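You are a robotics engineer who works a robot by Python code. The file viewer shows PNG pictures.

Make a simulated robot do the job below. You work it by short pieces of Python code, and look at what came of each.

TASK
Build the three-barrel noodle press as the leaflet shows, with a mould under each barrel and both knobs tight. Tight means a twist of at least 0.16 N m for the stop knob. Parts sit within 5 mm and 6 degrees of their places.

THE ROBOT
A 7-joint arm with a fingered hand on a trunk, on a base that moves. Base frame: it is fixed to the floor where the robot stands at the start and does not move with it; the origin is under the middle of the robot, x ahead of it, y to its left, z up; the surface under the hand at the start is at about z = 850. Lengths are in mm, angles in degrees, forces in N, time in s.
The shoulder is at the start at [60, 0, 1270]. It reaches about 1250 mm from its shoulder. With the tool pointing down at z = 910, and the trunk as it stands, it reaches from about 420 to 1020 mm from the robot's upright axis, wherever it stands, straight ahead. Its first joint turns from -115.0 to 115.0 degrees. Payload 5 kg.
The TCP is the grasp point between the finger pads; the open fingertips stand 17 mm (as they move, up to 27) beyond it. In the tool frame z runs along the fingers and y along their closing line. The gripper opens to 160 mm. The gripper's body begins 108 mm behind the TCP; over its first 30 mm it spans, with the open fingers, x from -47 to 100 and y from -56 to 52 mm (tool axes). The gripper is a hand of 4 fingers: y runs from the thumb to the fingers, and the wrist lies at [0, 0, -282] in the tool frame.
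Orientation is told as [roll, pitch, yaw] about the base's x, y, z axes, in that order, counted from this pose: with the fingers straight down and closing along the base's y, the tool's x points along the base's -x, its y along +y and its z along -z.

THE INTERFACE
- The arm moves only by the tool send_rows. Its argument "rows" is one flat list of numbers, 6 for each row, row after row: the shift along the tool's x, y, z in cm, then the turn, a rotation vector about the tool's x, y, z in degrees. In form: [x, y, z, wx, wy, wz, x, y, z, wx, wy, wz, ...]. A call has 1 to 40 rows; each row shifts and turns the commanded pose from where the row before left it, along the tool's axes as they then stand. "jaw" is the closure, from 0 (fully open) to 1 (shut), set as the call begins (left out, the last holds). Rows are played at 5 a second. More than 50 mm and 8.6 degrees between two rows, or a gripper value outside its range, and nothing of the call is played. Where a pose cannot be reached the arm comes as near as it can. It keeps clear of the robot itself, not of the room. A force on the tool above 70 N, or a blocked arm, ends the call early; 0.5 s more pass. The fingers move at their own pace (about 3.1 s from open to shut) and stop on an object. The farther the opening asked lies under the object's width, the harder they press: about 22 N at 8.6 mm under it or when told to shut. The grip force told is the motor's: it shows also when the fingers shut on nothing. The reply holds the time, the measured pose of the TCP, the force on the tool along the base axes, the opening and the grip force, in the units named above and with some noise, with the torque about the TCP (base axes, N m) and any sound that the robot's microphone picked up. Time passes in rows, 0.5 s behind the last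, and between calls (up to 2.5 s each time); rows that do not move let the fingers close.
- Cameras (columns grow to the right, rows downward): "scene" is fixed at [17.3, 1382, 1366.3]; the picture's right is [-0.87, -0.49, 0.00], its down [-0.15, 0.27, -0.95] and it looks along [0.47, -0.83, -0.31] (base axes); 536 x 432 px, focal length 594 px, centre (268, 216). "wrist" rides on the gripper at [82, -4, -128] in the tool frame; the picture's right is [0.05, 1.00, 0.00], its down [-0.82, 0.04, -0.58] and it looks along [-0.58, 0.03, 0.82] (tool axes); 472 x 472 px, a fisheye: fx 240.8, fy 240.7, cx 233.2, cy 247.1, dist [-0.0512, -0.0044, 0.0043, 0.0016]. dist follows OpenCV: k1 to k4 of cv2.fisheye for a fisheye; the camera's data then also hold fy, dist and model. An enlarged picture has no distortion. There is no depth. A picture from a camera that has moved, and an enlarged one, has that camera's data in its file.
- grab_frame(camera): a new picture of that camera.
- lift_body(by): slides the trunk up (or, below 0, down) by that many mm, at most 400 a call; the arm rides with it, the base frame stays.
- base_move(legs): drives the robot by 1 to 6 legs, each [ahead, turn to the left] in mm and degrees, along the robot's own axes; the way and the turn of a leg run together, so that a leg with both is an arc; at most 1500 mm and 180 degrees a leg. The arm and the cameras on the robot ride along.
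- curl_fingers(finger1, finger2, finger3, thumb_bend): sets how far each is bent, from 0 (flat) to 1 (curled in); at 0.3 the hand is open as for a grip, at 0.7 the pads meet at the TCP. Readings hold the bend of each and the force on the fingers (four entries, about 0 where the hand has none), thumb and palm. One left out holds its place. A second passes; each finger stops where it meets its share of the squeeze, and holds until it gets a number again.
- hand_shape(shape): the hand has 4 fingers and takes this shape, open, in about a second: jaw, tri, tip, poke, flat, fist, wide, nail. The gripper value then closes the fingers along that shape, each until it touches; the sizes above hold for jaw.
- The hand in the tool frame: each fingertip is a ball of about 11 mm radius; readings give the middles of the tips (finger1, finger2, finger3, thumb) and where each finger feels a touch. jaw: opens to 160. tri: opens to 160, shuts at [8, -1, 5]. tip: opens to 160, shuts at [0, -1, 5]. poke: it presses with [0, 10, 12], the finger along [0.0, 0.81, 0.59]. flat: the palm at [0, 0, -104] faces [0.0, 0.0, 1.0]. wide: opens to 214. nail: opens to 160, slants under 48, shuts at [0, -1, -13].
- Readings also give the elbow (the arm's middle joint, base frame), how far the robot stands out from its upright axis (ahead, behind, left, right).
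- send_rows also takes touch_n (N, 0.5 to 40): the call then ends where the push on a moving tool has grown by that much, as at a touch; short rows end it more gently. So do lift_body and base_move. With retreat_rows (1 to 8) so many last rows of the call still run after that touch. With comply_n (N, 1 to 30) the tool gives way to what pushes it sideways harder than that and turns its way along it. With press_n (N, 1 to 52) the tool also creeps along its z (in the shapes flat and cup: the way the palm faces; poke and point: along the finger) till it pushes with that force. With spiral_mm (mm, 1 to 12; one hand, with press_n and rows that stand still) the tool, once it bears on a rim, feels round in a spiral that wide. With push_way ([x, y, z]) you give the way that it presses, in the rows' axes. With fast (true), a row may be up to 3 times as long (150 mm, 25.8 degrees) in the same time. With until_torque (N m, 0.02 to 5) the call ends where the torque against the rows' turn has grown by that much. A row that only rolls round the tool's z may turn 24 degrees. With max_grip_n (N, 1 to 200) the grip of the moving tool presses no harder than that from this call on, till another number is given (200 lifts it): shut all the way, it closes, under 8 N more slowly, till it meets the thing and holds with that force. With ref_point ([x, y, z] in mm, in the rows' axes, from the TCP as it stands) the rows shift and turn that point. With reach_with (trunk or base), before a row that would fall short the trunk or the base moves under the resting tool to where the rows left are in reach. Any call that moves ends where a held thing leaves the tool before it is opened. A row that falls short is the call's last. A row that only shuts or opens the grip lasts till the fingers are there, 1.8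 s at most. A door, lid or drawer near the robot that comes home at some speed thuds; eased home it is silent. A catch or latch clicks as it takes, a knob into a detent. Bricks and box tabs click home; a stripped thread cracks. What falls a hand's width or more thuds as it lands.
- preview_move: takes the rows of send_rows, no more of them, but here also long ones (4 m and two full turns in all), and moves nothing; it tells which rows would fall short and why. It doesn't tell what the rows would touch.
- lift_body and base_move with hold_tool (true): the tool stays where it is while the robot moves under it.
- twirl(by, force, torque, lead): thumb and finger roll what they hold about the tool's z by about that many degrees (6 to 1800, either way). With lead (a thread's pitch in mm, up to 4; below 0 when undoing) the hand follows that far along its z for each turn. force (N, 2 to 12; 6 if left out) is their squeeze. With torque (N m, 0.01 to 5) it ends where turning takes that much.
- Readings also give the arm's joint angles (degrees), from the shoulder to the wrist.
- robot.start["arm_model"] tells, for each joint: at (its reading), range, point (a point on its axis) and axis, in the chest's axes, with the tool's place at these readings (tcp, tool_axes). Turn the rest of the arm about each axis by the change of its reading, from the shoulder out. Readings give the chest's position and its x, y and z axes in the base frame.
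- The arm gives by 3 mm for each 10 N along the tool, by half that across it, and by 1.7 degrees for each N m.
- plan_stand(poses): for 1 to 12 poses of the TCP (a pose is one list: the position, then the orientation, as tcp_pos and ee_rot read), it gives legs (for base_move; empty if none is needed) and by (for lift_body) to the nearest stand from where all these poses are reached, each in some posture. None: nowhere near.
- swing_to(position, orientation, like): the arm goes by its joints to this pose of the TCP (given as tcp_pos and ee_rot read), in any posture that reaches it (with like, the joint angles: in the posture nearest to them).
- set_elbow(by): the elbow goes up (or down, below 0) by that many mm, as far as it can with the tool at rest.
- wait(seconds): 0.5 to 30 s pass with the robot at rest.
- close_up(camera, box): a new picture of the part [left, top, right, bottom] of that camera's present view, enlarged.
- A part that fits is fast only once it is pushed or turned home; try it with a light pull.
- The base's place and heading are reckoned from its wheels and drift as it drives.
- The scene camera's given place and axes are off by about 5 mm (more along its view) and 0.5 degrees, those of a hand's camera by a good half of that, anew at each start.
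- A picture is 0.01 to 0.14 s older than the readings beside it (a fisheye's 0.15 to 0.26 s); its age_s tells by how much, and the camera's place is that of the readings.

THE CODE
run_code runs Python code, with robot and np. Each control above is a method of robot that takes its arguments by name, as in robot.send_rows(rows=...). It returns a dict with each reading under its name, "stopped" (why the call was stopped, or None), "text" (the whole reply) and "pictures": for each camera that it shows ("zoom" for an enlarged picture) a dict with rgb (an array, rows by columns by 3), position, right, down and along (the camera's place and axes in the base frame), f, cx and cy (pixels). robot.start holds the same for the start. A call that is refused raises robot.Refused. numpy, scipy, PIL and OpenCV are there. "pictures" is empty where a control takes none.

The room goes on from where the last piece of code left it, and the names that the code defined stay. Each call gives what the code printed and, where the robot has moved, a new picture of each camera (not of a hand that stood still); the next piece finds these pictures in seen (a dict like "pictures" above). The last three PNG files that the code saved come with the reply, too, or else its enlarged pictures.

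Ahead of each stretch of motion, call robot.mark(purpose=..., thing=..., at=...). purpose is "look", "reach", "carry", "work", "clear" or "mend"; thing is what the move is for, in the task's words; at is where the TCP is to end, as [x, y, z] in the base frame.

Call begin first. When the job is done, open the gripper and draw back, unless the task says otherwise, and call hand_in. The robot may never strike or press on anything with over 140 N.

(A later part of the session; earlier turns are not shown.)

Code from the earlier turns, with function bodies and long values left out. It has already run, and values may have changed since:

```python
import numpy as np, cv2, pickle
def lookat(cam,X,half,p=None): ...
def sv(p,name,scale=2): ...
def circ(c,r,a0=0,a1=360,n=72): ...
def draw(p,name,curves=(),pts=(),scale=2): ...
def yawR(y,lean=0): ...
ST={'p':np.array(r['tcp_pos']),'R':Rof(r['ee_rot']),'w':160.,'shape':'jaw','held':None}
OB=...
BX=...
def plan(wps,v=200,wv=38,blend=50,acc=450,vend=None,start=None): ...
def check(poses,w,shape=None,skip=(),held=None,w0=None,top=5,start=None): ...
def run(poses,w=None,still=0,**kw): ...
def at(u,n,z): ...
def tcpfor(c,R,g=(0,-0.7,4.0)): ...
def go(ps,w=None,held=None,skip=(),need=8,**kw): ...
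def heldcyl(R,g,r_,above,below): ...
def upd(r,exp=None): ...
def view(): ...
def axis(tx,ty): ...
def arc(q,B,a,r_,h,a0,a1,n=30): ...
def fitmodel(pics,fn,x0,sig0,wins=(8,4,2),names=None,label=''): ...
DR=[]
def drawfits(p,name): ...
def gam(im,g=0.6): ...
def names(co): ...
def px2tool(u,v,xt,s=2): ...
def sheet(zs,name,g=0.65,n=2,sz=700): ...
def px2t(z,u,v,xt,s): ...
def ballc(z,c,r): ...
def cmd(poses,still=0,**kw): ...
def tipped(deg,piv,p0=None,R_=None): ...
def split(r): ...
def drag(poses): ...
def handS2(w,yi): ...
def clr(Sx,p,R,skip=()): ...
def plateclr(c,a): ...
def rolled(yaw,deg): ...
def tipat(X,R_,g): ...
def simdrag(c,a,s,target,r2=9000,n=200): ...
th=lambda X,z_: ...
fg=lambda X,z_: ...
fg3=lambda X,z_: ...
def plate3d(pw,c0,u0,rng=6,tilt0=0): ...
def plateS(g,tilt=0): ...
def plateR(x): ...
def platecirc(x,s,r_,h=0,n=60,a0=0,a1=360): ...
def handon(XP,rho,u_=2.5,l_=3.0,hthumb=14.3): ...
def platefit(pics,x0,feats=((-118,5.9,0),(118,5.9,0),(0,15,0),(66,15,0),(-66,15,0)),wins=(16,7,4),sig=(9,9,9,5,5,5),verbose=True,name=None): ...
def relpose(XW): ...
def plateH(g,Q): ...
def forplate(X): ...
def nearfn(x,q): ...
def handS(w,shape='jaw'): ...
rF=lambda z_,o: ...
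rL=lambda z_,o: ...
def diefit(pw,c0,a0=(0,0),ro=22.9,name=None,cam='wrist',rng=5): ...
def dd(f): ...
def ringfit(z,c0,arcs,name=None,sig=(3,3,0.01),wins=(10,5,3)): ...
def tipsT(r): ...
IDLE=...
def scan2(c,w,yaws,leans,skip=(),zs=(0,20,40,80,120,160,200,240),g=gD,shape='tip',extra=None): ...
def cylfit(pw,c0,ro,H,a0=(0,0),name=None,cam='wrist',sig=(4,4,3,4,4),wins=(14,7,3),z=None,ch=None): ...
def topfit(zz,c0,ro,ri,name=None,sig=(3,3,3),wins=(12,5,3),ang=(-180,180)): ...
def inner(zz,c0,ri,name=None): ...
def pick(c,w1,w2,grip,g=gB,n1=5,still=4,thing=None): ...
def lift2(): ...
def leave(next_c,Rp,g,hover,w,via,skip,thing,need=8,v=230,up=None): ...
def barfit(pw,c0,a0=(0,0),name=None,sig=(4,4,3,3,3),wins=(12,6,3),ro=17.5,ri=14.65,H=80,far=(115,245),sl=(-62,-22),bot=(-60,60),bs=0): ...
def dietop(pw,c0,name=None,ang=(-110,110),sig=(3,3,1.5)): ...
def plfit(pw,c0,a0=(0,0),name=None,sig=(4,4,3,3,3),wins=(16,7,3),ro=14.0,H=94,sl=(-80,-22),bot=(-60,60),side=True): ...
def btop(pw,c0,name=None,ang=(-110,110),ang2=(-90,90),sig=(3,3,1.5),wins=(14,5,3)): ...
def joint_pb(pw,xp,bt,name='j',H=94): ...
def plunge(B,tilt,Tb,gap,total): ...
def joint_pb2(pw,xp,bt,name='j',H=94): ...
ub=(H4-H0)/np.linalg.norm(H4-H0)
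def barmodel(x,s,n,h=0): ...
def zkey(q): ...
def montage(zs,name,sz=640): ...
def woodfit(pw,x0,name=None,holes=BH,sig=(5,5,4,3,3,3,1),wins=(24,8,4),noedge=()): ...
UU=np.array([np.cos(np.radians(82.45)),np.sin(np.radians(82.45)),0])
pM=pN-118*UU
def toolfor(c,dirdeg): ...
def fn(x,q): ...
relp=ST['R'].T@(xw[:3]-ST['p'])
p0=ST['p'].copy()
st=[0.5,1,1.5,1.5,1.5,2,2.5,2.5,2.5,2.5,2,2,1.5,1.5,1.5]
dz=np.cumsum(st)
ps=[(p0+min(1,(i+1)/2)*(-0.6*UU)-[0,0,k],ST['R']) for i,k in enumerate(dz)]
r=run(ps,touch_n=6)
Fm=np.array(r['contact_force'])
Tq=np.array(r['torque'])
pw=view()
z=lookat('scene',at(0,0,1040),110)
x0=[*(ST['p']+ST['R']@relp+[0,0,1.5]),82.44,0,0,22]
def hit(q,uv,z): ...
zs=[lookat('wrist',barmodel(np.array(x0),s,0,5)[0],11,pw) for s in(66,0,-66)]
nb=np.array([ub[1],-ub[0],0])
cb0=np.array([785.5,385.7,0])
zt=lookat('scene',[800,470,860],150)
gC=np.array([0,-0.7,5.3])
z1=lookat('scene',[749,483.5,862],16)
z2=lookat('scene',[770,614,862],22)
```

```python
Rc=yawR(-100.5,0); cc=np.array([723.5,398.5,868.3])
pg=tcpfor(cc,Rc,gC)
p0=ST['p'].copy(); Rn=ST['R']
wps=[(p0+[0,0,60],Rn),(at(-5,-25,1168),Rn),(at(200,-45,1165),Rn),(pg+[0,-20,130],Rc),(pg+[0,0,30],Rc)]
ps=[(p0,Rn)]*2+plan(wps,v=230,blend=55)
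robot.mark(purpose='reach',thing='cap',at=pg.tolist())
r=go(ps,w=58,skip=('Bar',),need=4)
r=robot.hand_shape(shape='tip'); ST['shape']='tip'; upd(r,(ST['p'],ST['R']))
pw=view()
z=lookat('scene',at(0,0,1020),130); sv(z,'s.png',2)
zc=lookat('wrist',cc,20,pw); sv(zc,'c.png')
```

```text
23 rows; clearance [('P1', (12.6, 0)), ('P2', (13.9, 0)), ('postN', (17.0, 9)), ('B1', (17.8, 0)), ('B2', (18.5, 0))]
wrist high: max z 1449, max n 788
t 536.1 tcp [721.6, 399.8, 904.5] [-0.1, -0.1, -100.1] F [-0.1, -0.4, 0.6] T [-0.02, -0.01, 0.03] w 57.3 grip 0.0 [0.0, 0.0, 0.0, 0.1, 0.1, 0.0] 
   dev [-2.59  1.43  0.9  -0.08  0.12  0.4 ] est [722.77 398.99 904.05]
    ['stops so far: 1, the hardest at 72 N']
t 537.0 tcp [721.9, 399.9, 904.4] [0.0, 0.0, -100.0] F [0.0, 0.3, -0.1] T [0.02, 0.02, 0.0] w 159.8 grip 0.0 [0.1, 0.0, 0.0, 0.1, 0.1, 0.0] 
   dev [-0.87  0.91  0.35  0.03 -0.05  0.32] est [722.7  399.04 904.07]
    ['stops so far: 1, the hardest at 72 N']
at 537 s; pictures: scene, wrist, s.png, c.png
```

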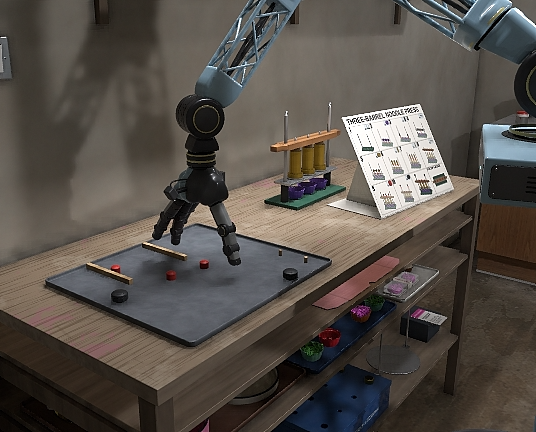

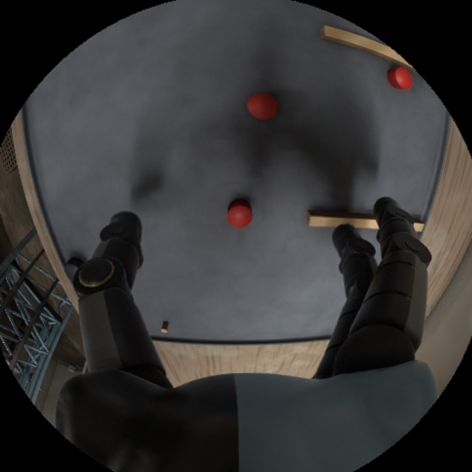

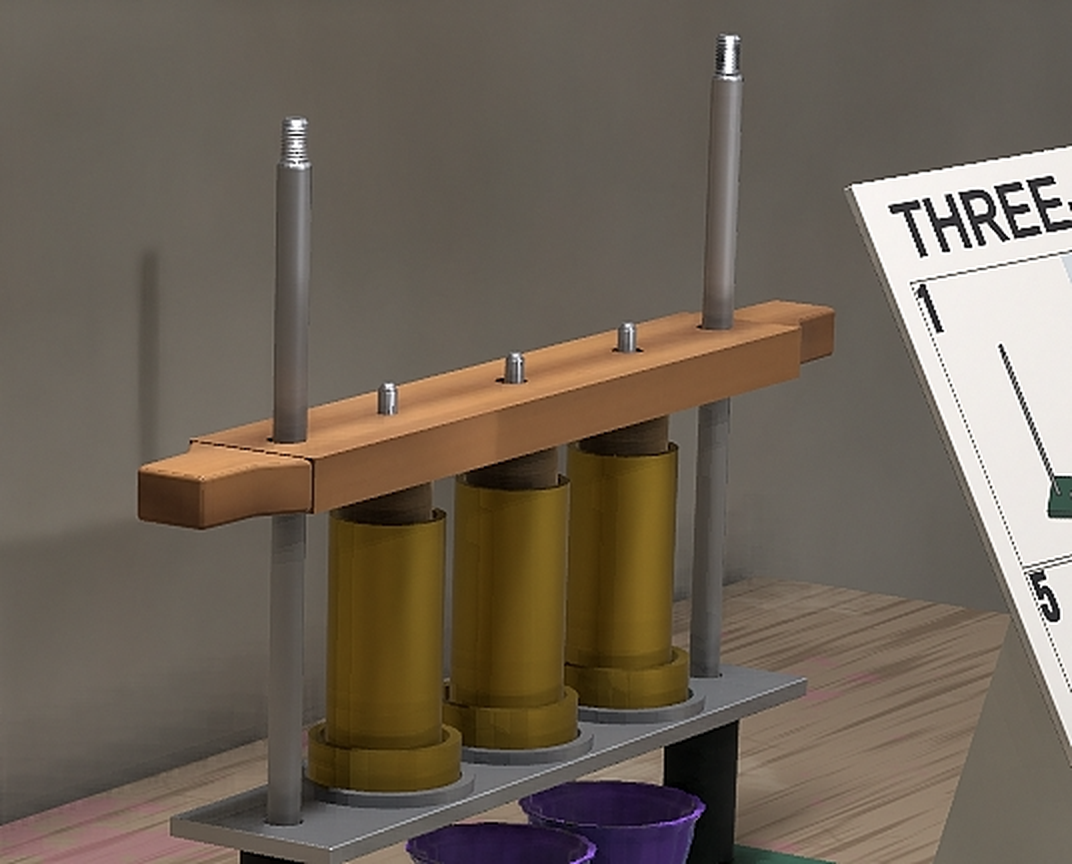

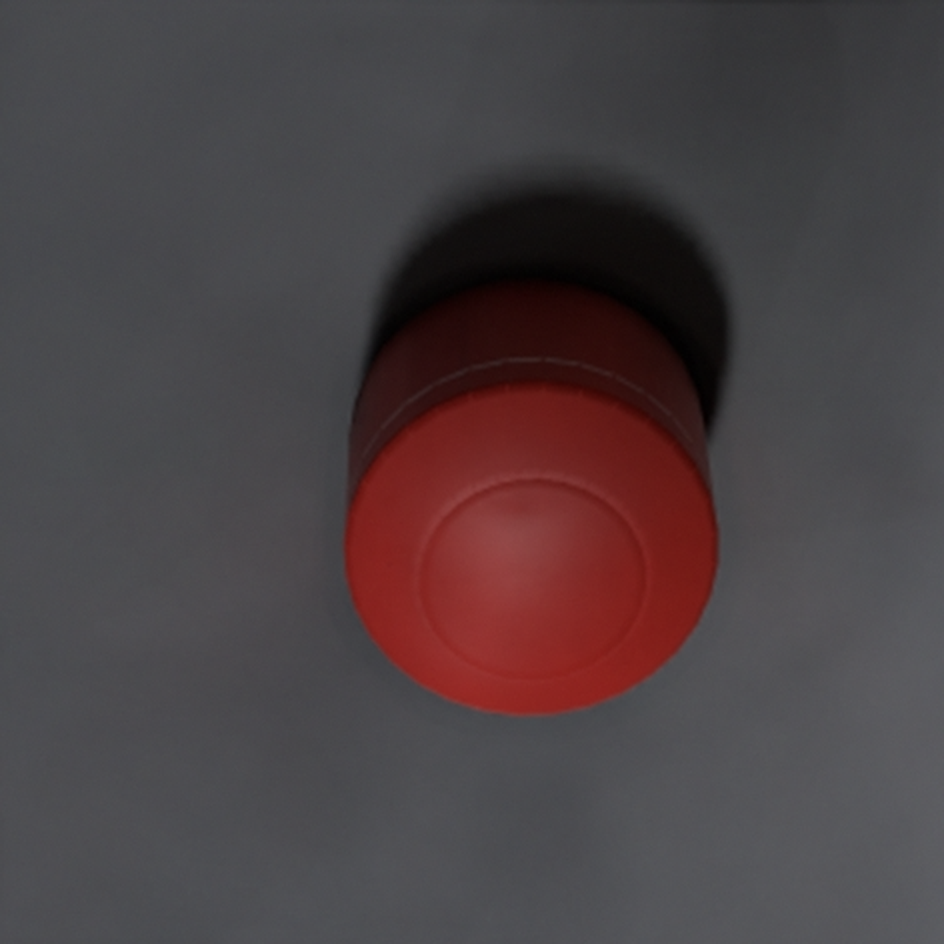

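```python
RED=(1,-.5,-.5)
def capfit(pw,c0,a0=(0,0),name=None,sig=(4,4,2,3,3),wins=(30,10,4),held=False,bot=True,ro=10.0):
    zz=lookat('wrist',np.array(c0)-[0,0,4],19,pw)
    def fn(x,q):
        a=axis(x[3],x[4]);B=x[:3]
        o=[(arc(q,B,a,ro,0,-60,60,24),-1,RED),(arc(q,B,a,ro,0,*((125,235) if held else (95,265)),30),-1,RED)]
        if bot:o.append((arc(q,B,a,ro,-13,-55,55,24),-1,RED))
        return o
    DR.clear(); x_=fitmodel([zz],fn,[*c0,*a0],sig,wins=wins)
    if name: drawfits(zz,name)
    return x_
xc=capfit(pw,[724,398,867.5],name='c.png',sig=(4,4,2,.2,.2))
xc1=capfit(pw,[749,483,867.5],sig=(4,4,.01,.01,.01),bot=False)
xc3=capfit(pw,[869,515.5,867.5],sig=(4,4,.01,.01,.01),bot=False,name='c3.png',wins=(12,6,3))
```

```text
[725.28 395.2  866.22  -0.02   0.14] +- [0.02 0.11 0.22 0.16 0.13] [(24, 0.19), (30, 0.1), (24, 0.15)]
 [750.7  479.62 867.5   -0.    -0.  ] +- [0.03 0.03 0.01 0.01 0.01] [(16, 0.8), (30, 0.17)]
 [872.07 513.74 867.5   -0.     0.  ] +- [0.05 0.05 0.01 0.01 0.01] [(24, 0.17), (30, 0.18)]
at 537 s; pictures: c.png, c3.png
```

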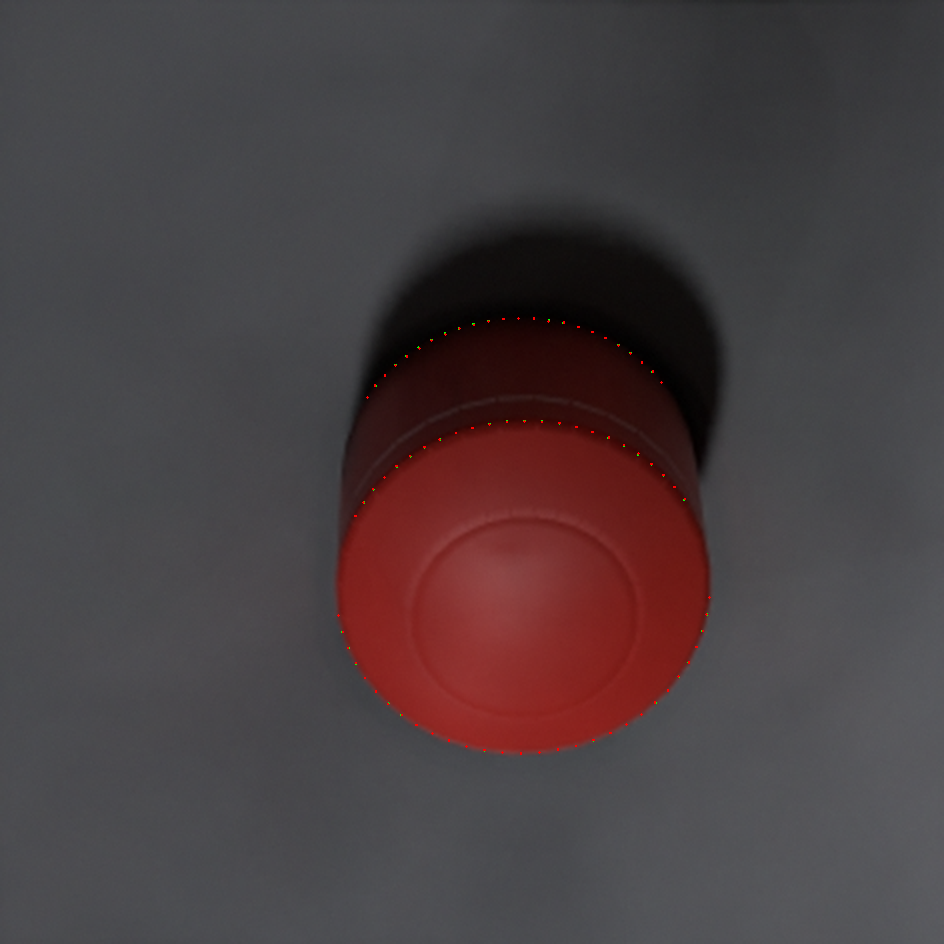

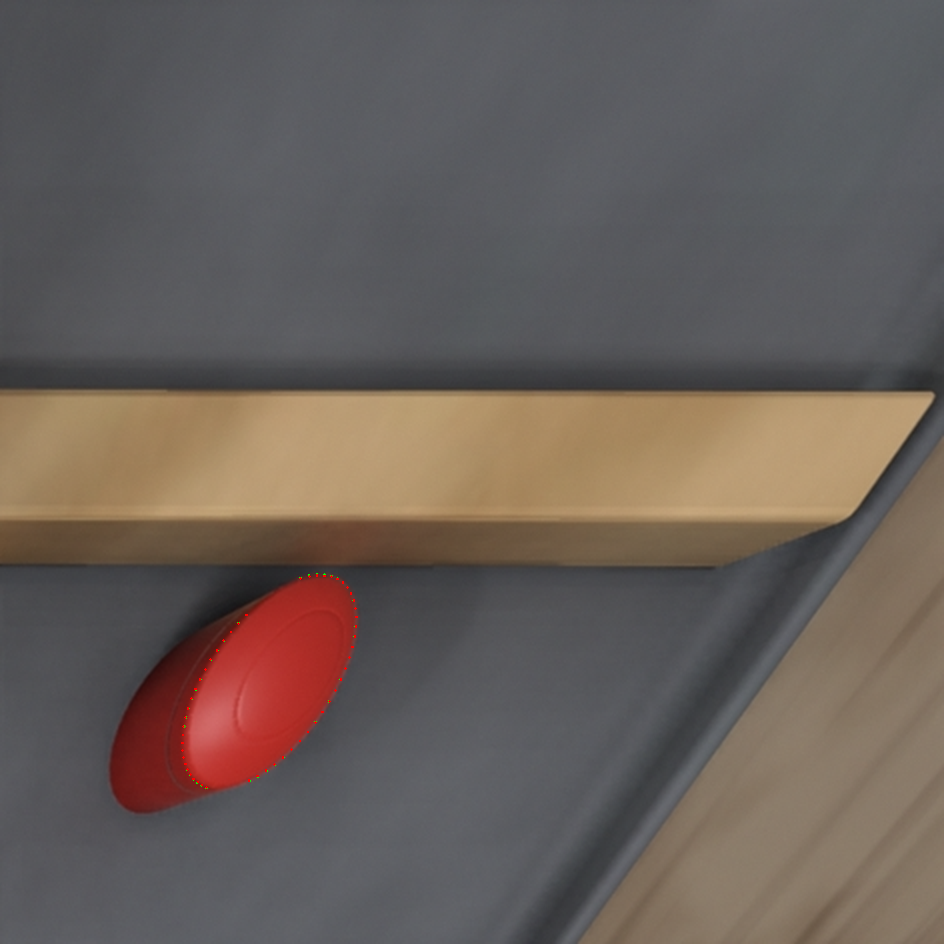

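```python
cc=np.array([725.4,395.8,867.5]); Rc=yawR(-100,0)
pg=tcpfor(cc,Rc,gC); p0=ST['p'].copy(); d=pg-p0; print(pg,d)
fr=np.array([.02,.04,.07,.1,.14,.19,.25,.35,.48,.62,.75,.85,.92,.96,1.0])
ps=[(p0+np.r_[d[:2]*min(1,(k+1)/6),d[2]*f],Rc) for k,f in enumerate(fr)]
r=run(ps,w=30,touch_n=3)
pw=view(); xc=capfit(pw,cc,name='c.png',sig=(4,4,2,.2,.2),held=True)
print(ST['R'].T@(xc[:3]-ST['p']),r['fingertips'])
```

```text
[726.09 395.68 872.8 ] [  3.74  -3.44 -31.22]
t 540.9 tcp [725.9, 396.0, 872.3] [-0.1, 0.0, -100.1] F [0.0, 0.1, -0.5] T [0.02, -0.01, -0.01] w 26.1 grip 5.5 [0.0, 0.4, 0.0, 0.0, 0.3, 0.1] STOP: stopped in row 15: the force on the tool changed by as much as was asked; the commanded po
   dev [-0.19  0.32 -0.5   0.02  0.1  -0.1 ] est [726.06 395.75 872.35]
    ['touch: [-, [-0.9, 7.0, 4.8], -, [-1.2, -13.0, 5.2]]', 'stops so far: 1, the hardest at 72 N']
 [724.66 395.19 865.79   0.08   0.22] +- [0.03 0.09 0.15 0.15 0.12] [(24, 0.26), (30, 0.09), (24, 0.14)]
[-1.11 -1.02  6.62] [[30.5, 117.1, -8.0], [0.3, 16.5, 3.3], [-30.9, 117.5, -9.2], [0.4, -25.3, 2.9]]
at 541 s; pictures: scene, wrist, c.png
```

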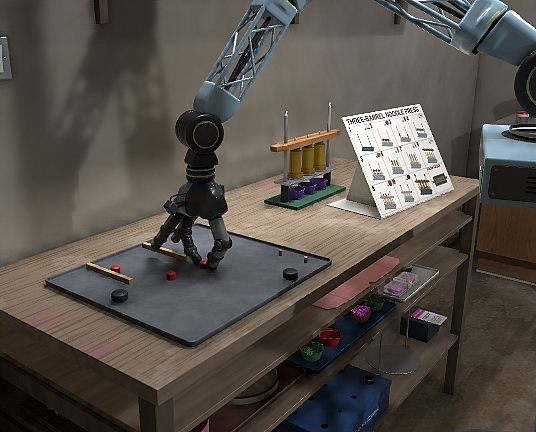

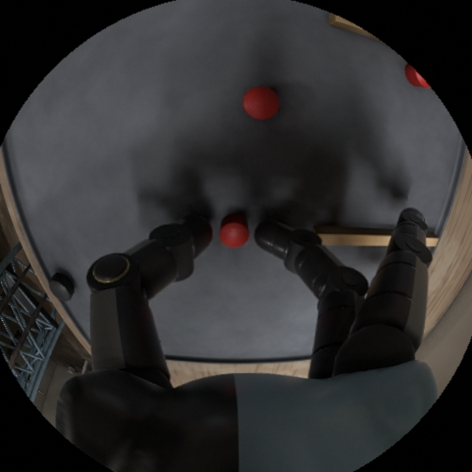

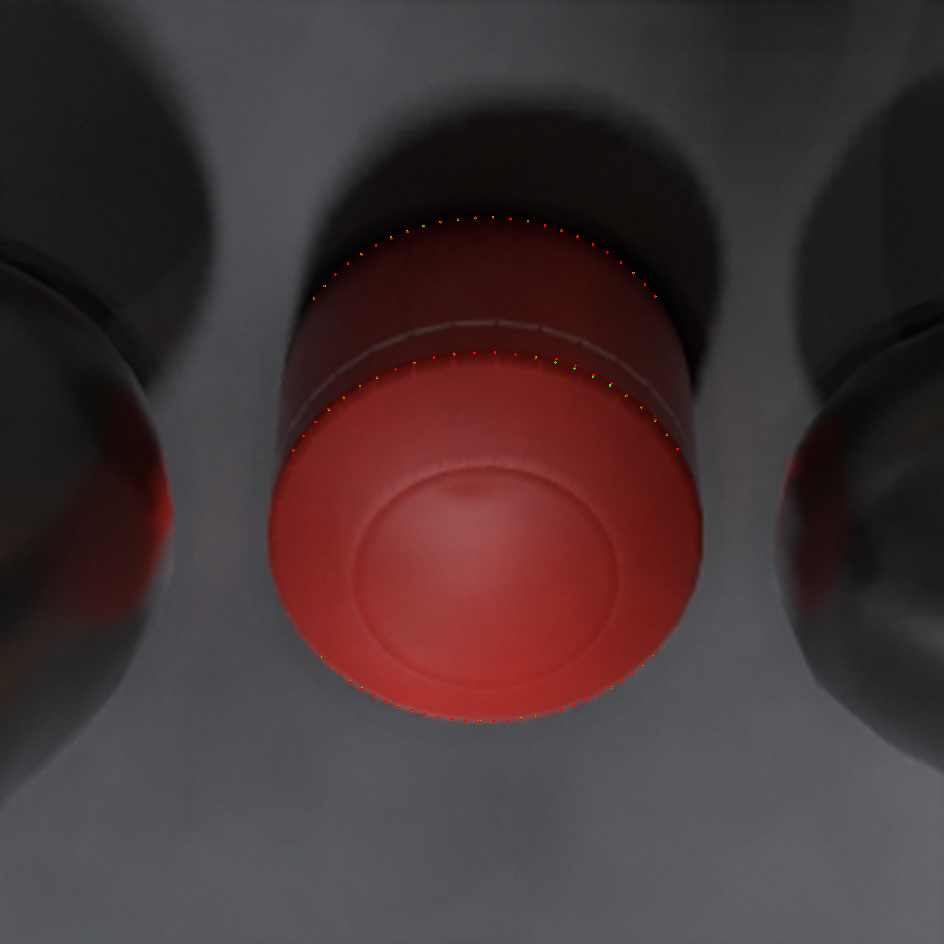

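```python
r=run([],w=8,still=5,max_grip_n=12)
pw=view(); xc=capfit(pw,xc[:3],name='c.png',sig=(4,4,2,3,3),held=True)
print(ST['R'].T@(xc[:3]-ST['p']),r['fingertips'])
z=lookat('scene',xc[:3],30); sv(z,'s.png',2)
```

```text
t 542.1 tcp [726.7, 396.5, 874.4] [0.0, 0.0, -100.0] F [-0.08, 0.16, 0.72] T [-0.03, 0.01, 0.01] w 19.3 grip 12.3 [0.0, 9.3, 0.1, 0.0, 9.3, 0.1] 
   dev [ 0.83  0.4   1.98 -0.01 -0.11  0.04] est [725.89 396.12 872.54]
    ['touch: [-, [-1.5, 8.2, 6.7], -, [-0.6, -11.7, 6.5]]', 'stops so far: 1, the hardest at 72 N']
 [723.45 395.16 866.02   0.26   0.17] +- [0.03 0.09 0.15 0.27 0.16] [(20, 0.27), (30, 0.12), (24, 0.19)]
[-1.4  -2.31  6.78] [[30.2, 108.0, -1.7], [-0.3, 14.7, 5.6], [-29.6, 95.4, 3.5], [-0.2, -22.2, 2.9]]
at 542 s; pictures: scene, wrist, c.png, s.png
```

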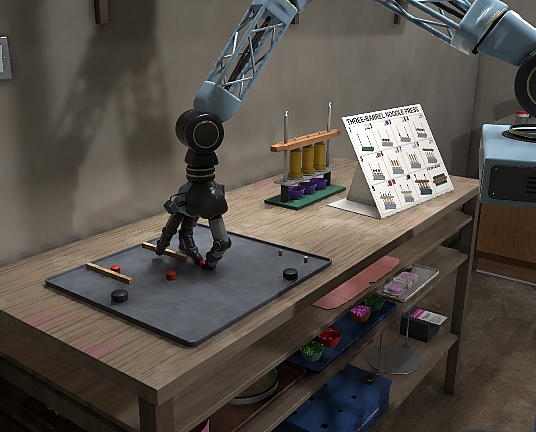

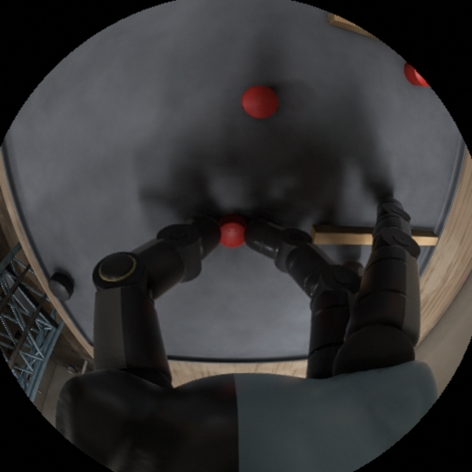

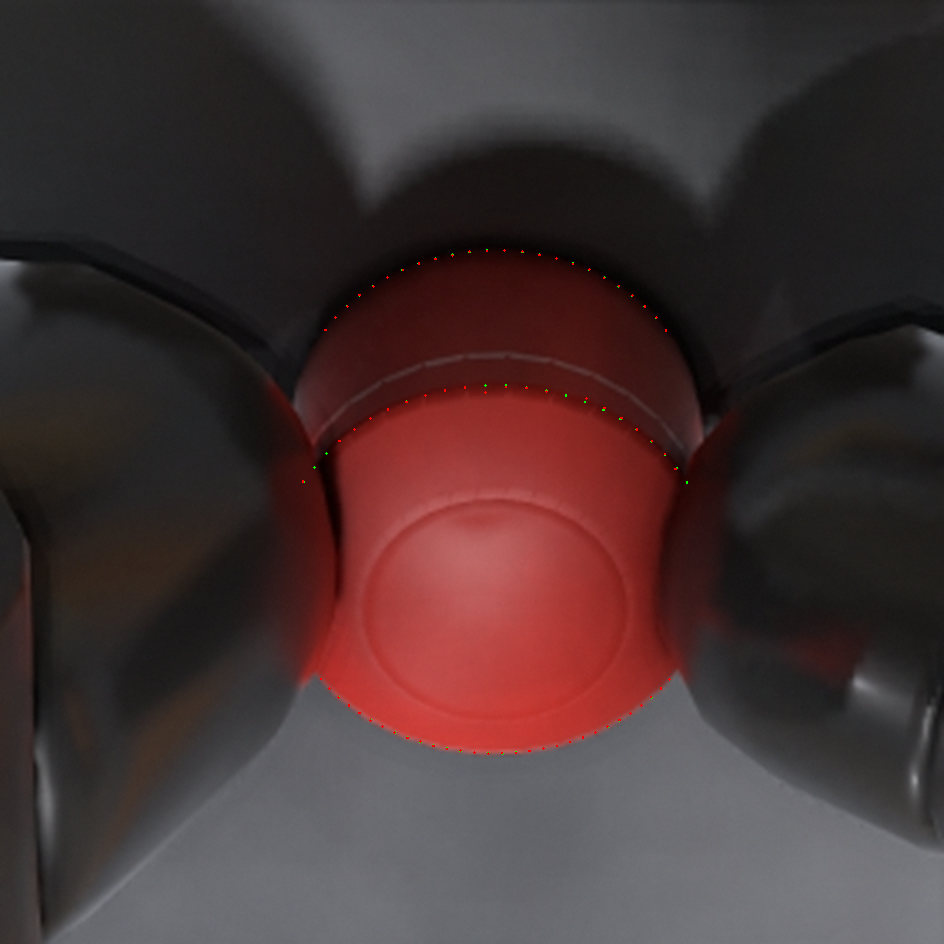

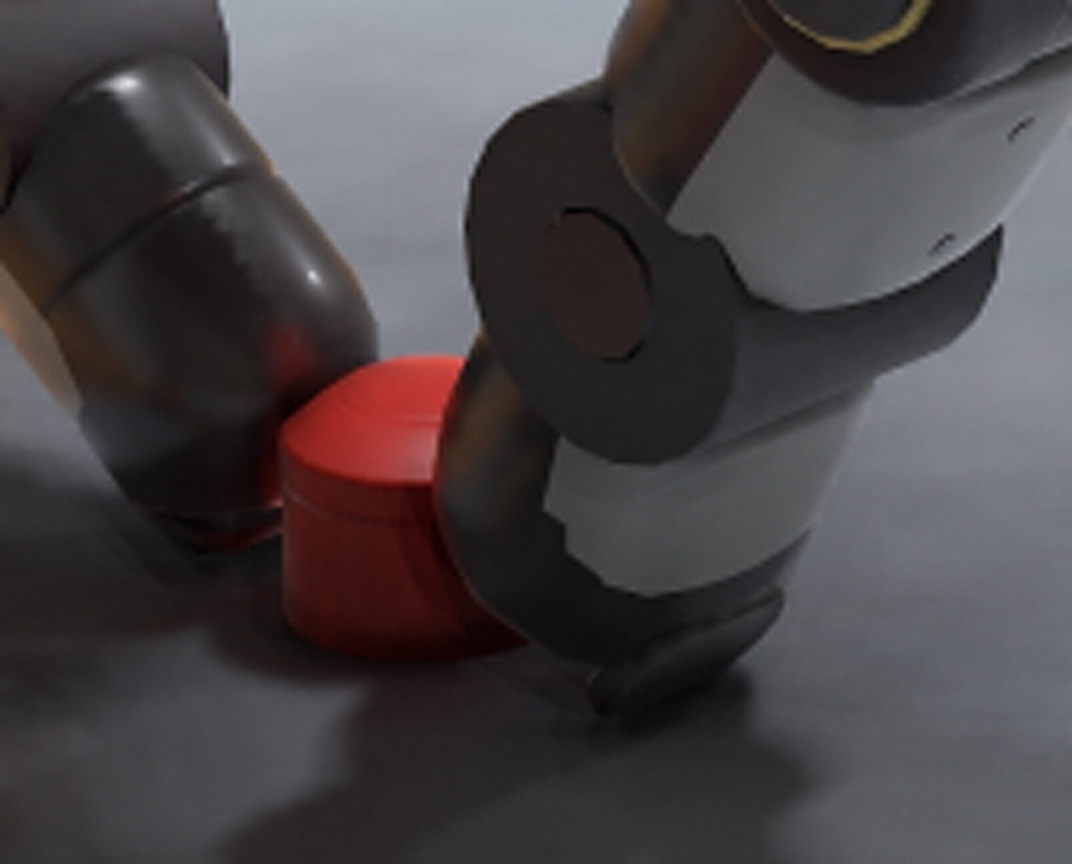

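```python
p0=ST['p'].copy()
r=run([(p0,ST['R']),(p0-[0,0,0.8],ST['R']),(p0-[0,0,1.6],ST['R']),(p0-[0,0,2.4],ST['R'])],w=8,max_grip_n=2,still=2)
r=run([],w=8,still=3,max_grip_n=8)
pw=view(); xc=capfit(pw,xc[:3],name='c.png',sig=(4,4,2,3,3),held=True)
print(ST['R'].T@(xc[:3]-ST['p']),r['fingertips'])
z=lookat('scene',xc[:3],30); sv(z,'s.png',2)
```

```text
t 543.8 tcp [726.6, 396.6, 874.1] [-0.2, 0.0, -100.0] F [-0.91, -0.55, 7.3] T [0.03, 0.15, 0.03] w 20.7 grip 2.7 [0.1, 1.8, 0.1, 0.0, 7.9, 0.1] 
   dev [0.62 0.47 3.7  0.01 0.1  0.07] est [726.48 396.51 873.37]
    ['touch: [-, [-0.5, 8.0, 5.0], -, [-0.3, -20.8, 15.3]]', 'stops so far: 1, the hardest at 72 N']
t 544.7 tcp [726.4, 396.7, 873.9] [-0.5, 0.0, -100.0] F [-1.19, -0.13, 6.39] T [0.0, 0.19, 0.03] w 20.4 grip 7.2 [0.0, 6.0, 0.0, 0.0, 10.8, 0.0] 
   dev [-0.08  0.19  0.53  0.06  0.39  0.07] est [726.44 396.59 873.6 ]
    ['touch: [-, [-1.0, 8.1, 4.7], -, [-0.1, -18.3, 10.8]]', 'stops so far: 1, the hardest at 72 N']
 [723.97 394.71 867.16  -0.71   0.4 ] +- [0.03 0.09 0.15 0.26 0.15] [(21, 0.19), (30, 0.1), (24, 0.14)]
[-1.53 -2.    6.23] [[29.6, 98.8, 2.4], [0.4, 15.9, 5.4], [-30.1, 99.3, 2.7], [0.5, -22.5, 2.6]]
at 545 s; pictures: scene, wrist, c.png, s.png
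```

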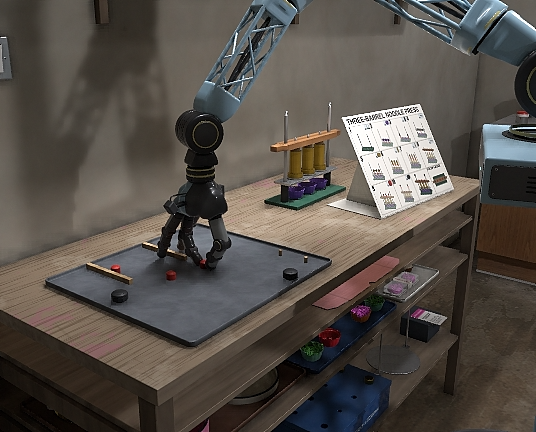

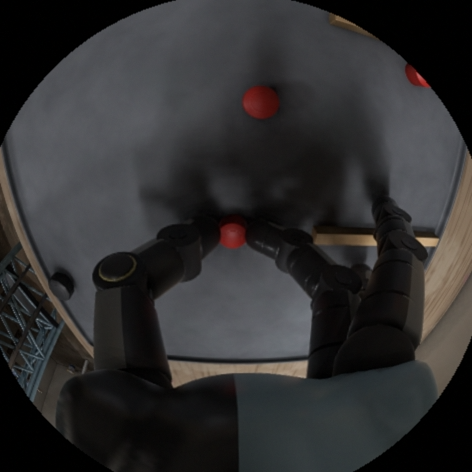

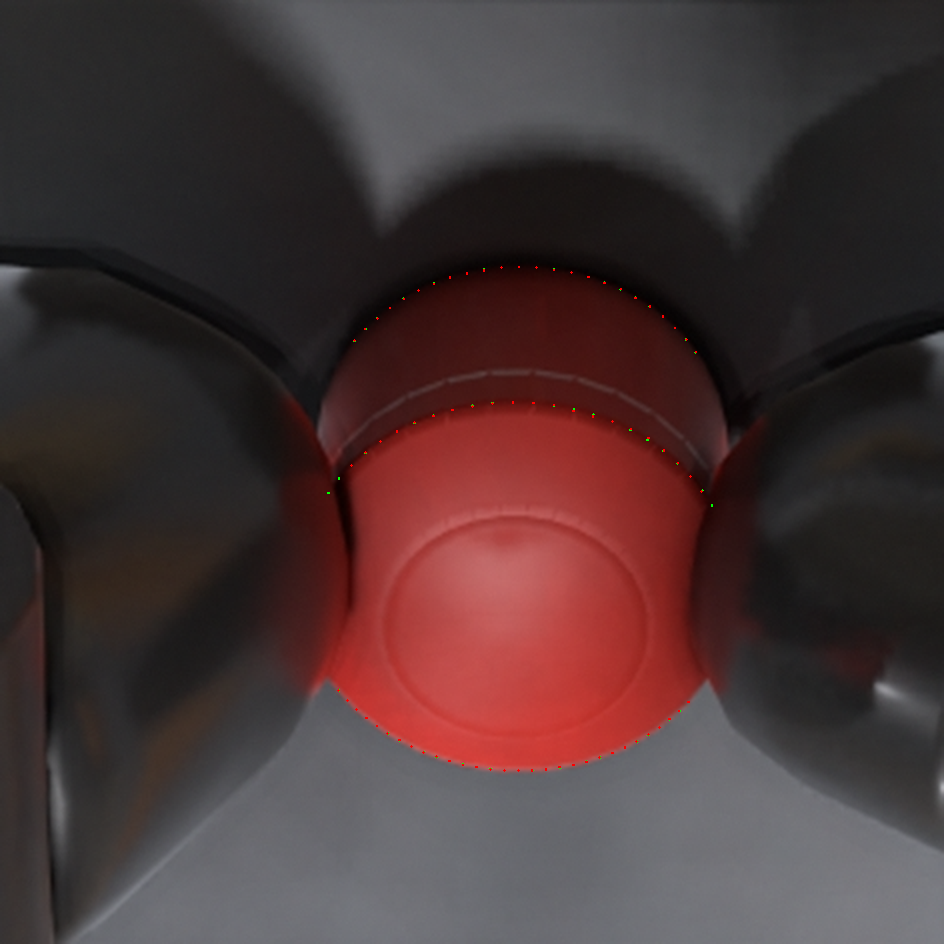

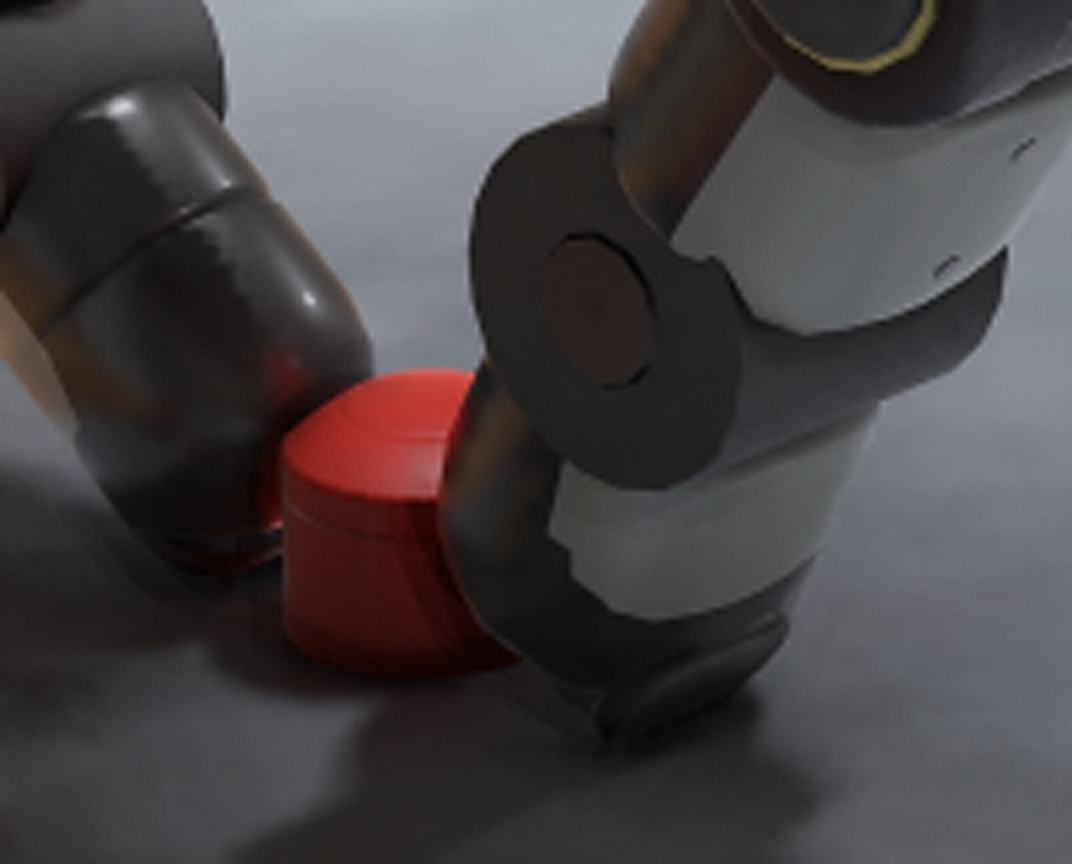

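```python
p0=ST['p'].copy()
robot.mark(purpose='carry',thing='cap',at=(pM-66*UU+[0,0,1056-1128.5]).tolist())
r=run([(p0+[0,0,k],ST['R']) for k in(1.5,3.5,7,11,14)],still=2)
pw=view(); xc=capfit(pw,ST['p']+ST['R']@[-1.5,-2,6.3],name='c.png',sig=(4,4,2,5,5),held=True)
print(ST['R'].T@(xc[:3]-ST['p']),r['fingertips'])
z=lookat('scene',xc[:3],30); sv(z,'s.png',2)
```

```text
t 546.2 tcp [725.9, 396.2, 885.2] [-0.2, -0.1, -100.0] F [0.26, -0.1, -0.18] T [0.01, -0.01, 0.01] w 20.3 grip 7.9 [0.0, 5.7, 0.0, 0.1, 5.6, 0.0] 
   dev [-0.32  0.34 -2.19 -0.11  0.05  0.06] est [726.08 396.01 886.41]
    ['touch: [-, [-0.6, 8.1, 4.9], -, [-1.2, -11.9, 6.2]]', 'stops so far: 1, the hardest at 72 N']
 [723.64 395.51 879.58  -1.57   0.78] +- [0.04 0.09 0.15 0.27 0.16] [(20, 0.3), (30, 0.08), (24, 0.12)]
[-1.31 -2.11  6.3 ] [[29.9, 95.4, 5.3], [0.4, 15.9, 5.4], [-29.8, 94.5, 3.7], [0.5, -22.5, 2.6]]
at 546 s; pictures: scene, wrist, c.png, s.png
```

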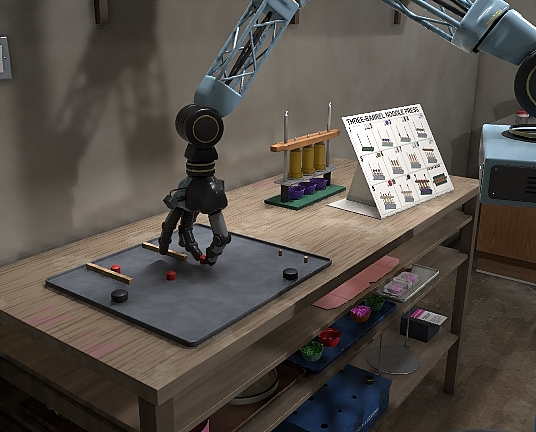

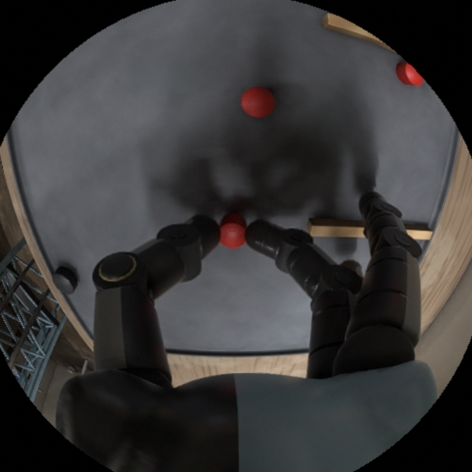

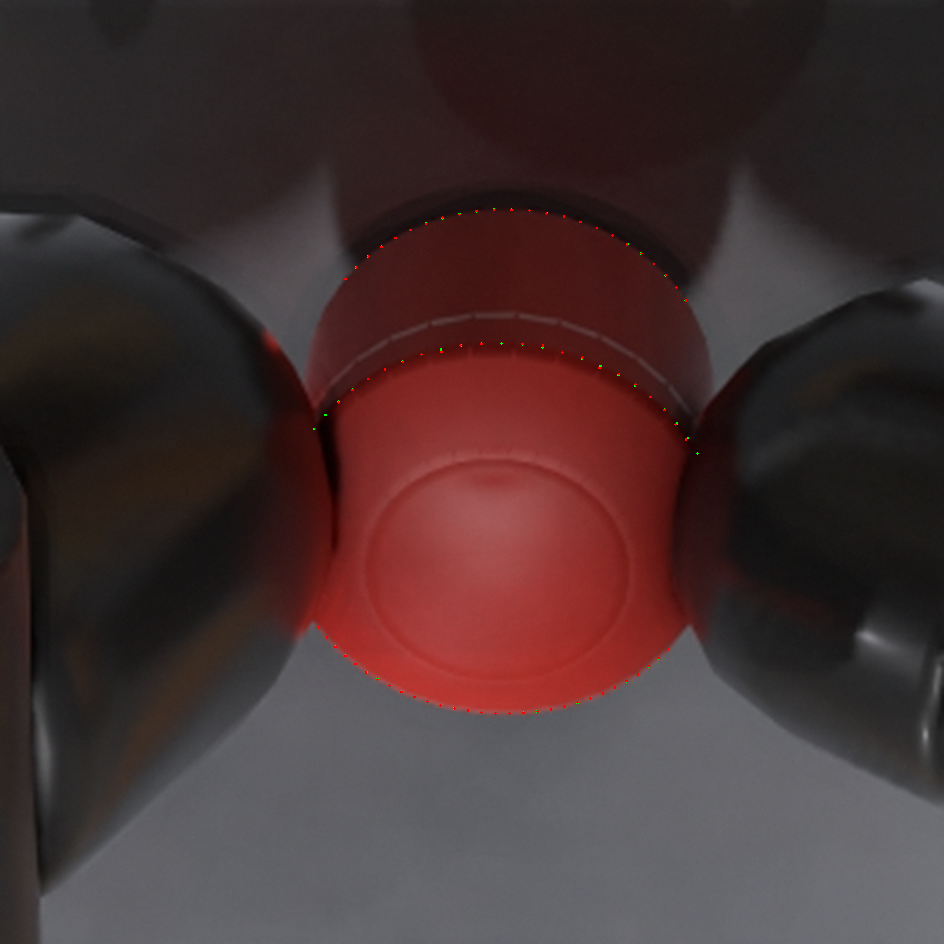

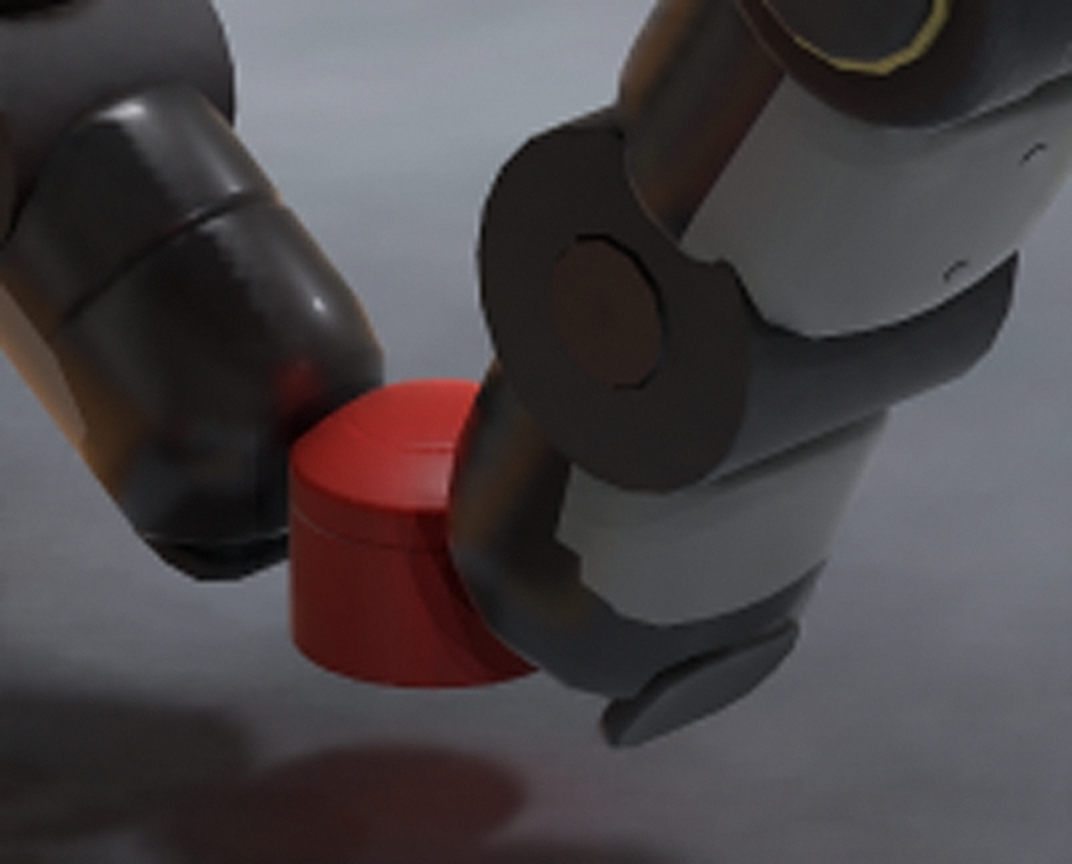

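```python
OB.pop('c2',None)
gh=ST['R'].T@(xc[:3]-ST['p'])
Rq=yawR(-98,0)
pin2=np.array([767.0,-291.0,1046.3])
ph=tcpfor(pin2+[0,0,24+13],Rq,gh)
held=np.vstack([heldcyl(ST['R'],gh,10,3,13),IDLE])
p0=ST['p'].copy()
wps=[(p0+[0,0,50],ST['R']),(at(220,-40,1170),Rq),(at(20,-25,1175),Rq),(at(-60,-2,1150),Rq),(ph,Rq)]
ps=plan(wps,v=220,blend=50,acc=400)
m=check(ps,20,held=held,skip=('floor',),top=8)
assert m>9
r=go(ps,held=held,need=9,still=6)
pw=view(); xc=capfit(pw,ST['p']+ST['R']@gh,name='c.png',sig=(4,4,2,5,5),held=True,wins=(16,8,4))
print(ST['R'].T@(xc[:3]-ST['p']))
zp=lookat('wrist',pin2-[0,0,2],14,pw); sv(zp,'p.png')
z=lookat('scene',pin2+[0,0,14],30); sv(z,'s.png',2)
```

```text
22 rows; clearance [('stick0', (17.8, 0)), ('P2p', (22.9, 21)), ('postN', (25.3, 15)), ('Bar', (32.3, 21)), ('postF', (37.7, 21)), ('P2', (47.3, 21)), ('P1p', (58.3, 21)), ('B2', (61.3, 21))]
22 rows; clearance [('stick0', (17.8, 0)), ('P2p', (22.9, 21)), ('postN', (25.3, 15)), ('Bar', (32.3, 21)), ('postF', (37.7, 21))]
wrist high: max z 1456, max n 798
t 551.9 tcp [768.0, -289.9, 1089.7] [0.1, 0.0, -98.1] F [0.09, -0.11, -0.01] T [0.01, 0.01, 0.0] w 20.2 grip 7.9 [0.0, 5.6, 0.0, 0.1, 5.4, 0.0] 
   dev [-1.28  0.1   0.1  -0.01 -0.1  -0.1 ] est [ 768.52 -289.95 1089.67]
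    ['touch: [-, [-0.2, 7.5, 5.6], -, [-1.4, -12.3, 5.5]]', 'stops so far: 1, the hardest at 72 N']
 [ 765.91 -291.31 1082.84   -2.46    1.25] +- [0.03 0.1  0.16 0.26 0.15] [(22, 0.18), (29, 0.26), (24, 0.15)]
[-1.43 -2.15  6.69]
at 552 s; pictures: scene, wrist, c.png, p.png, s.png
```

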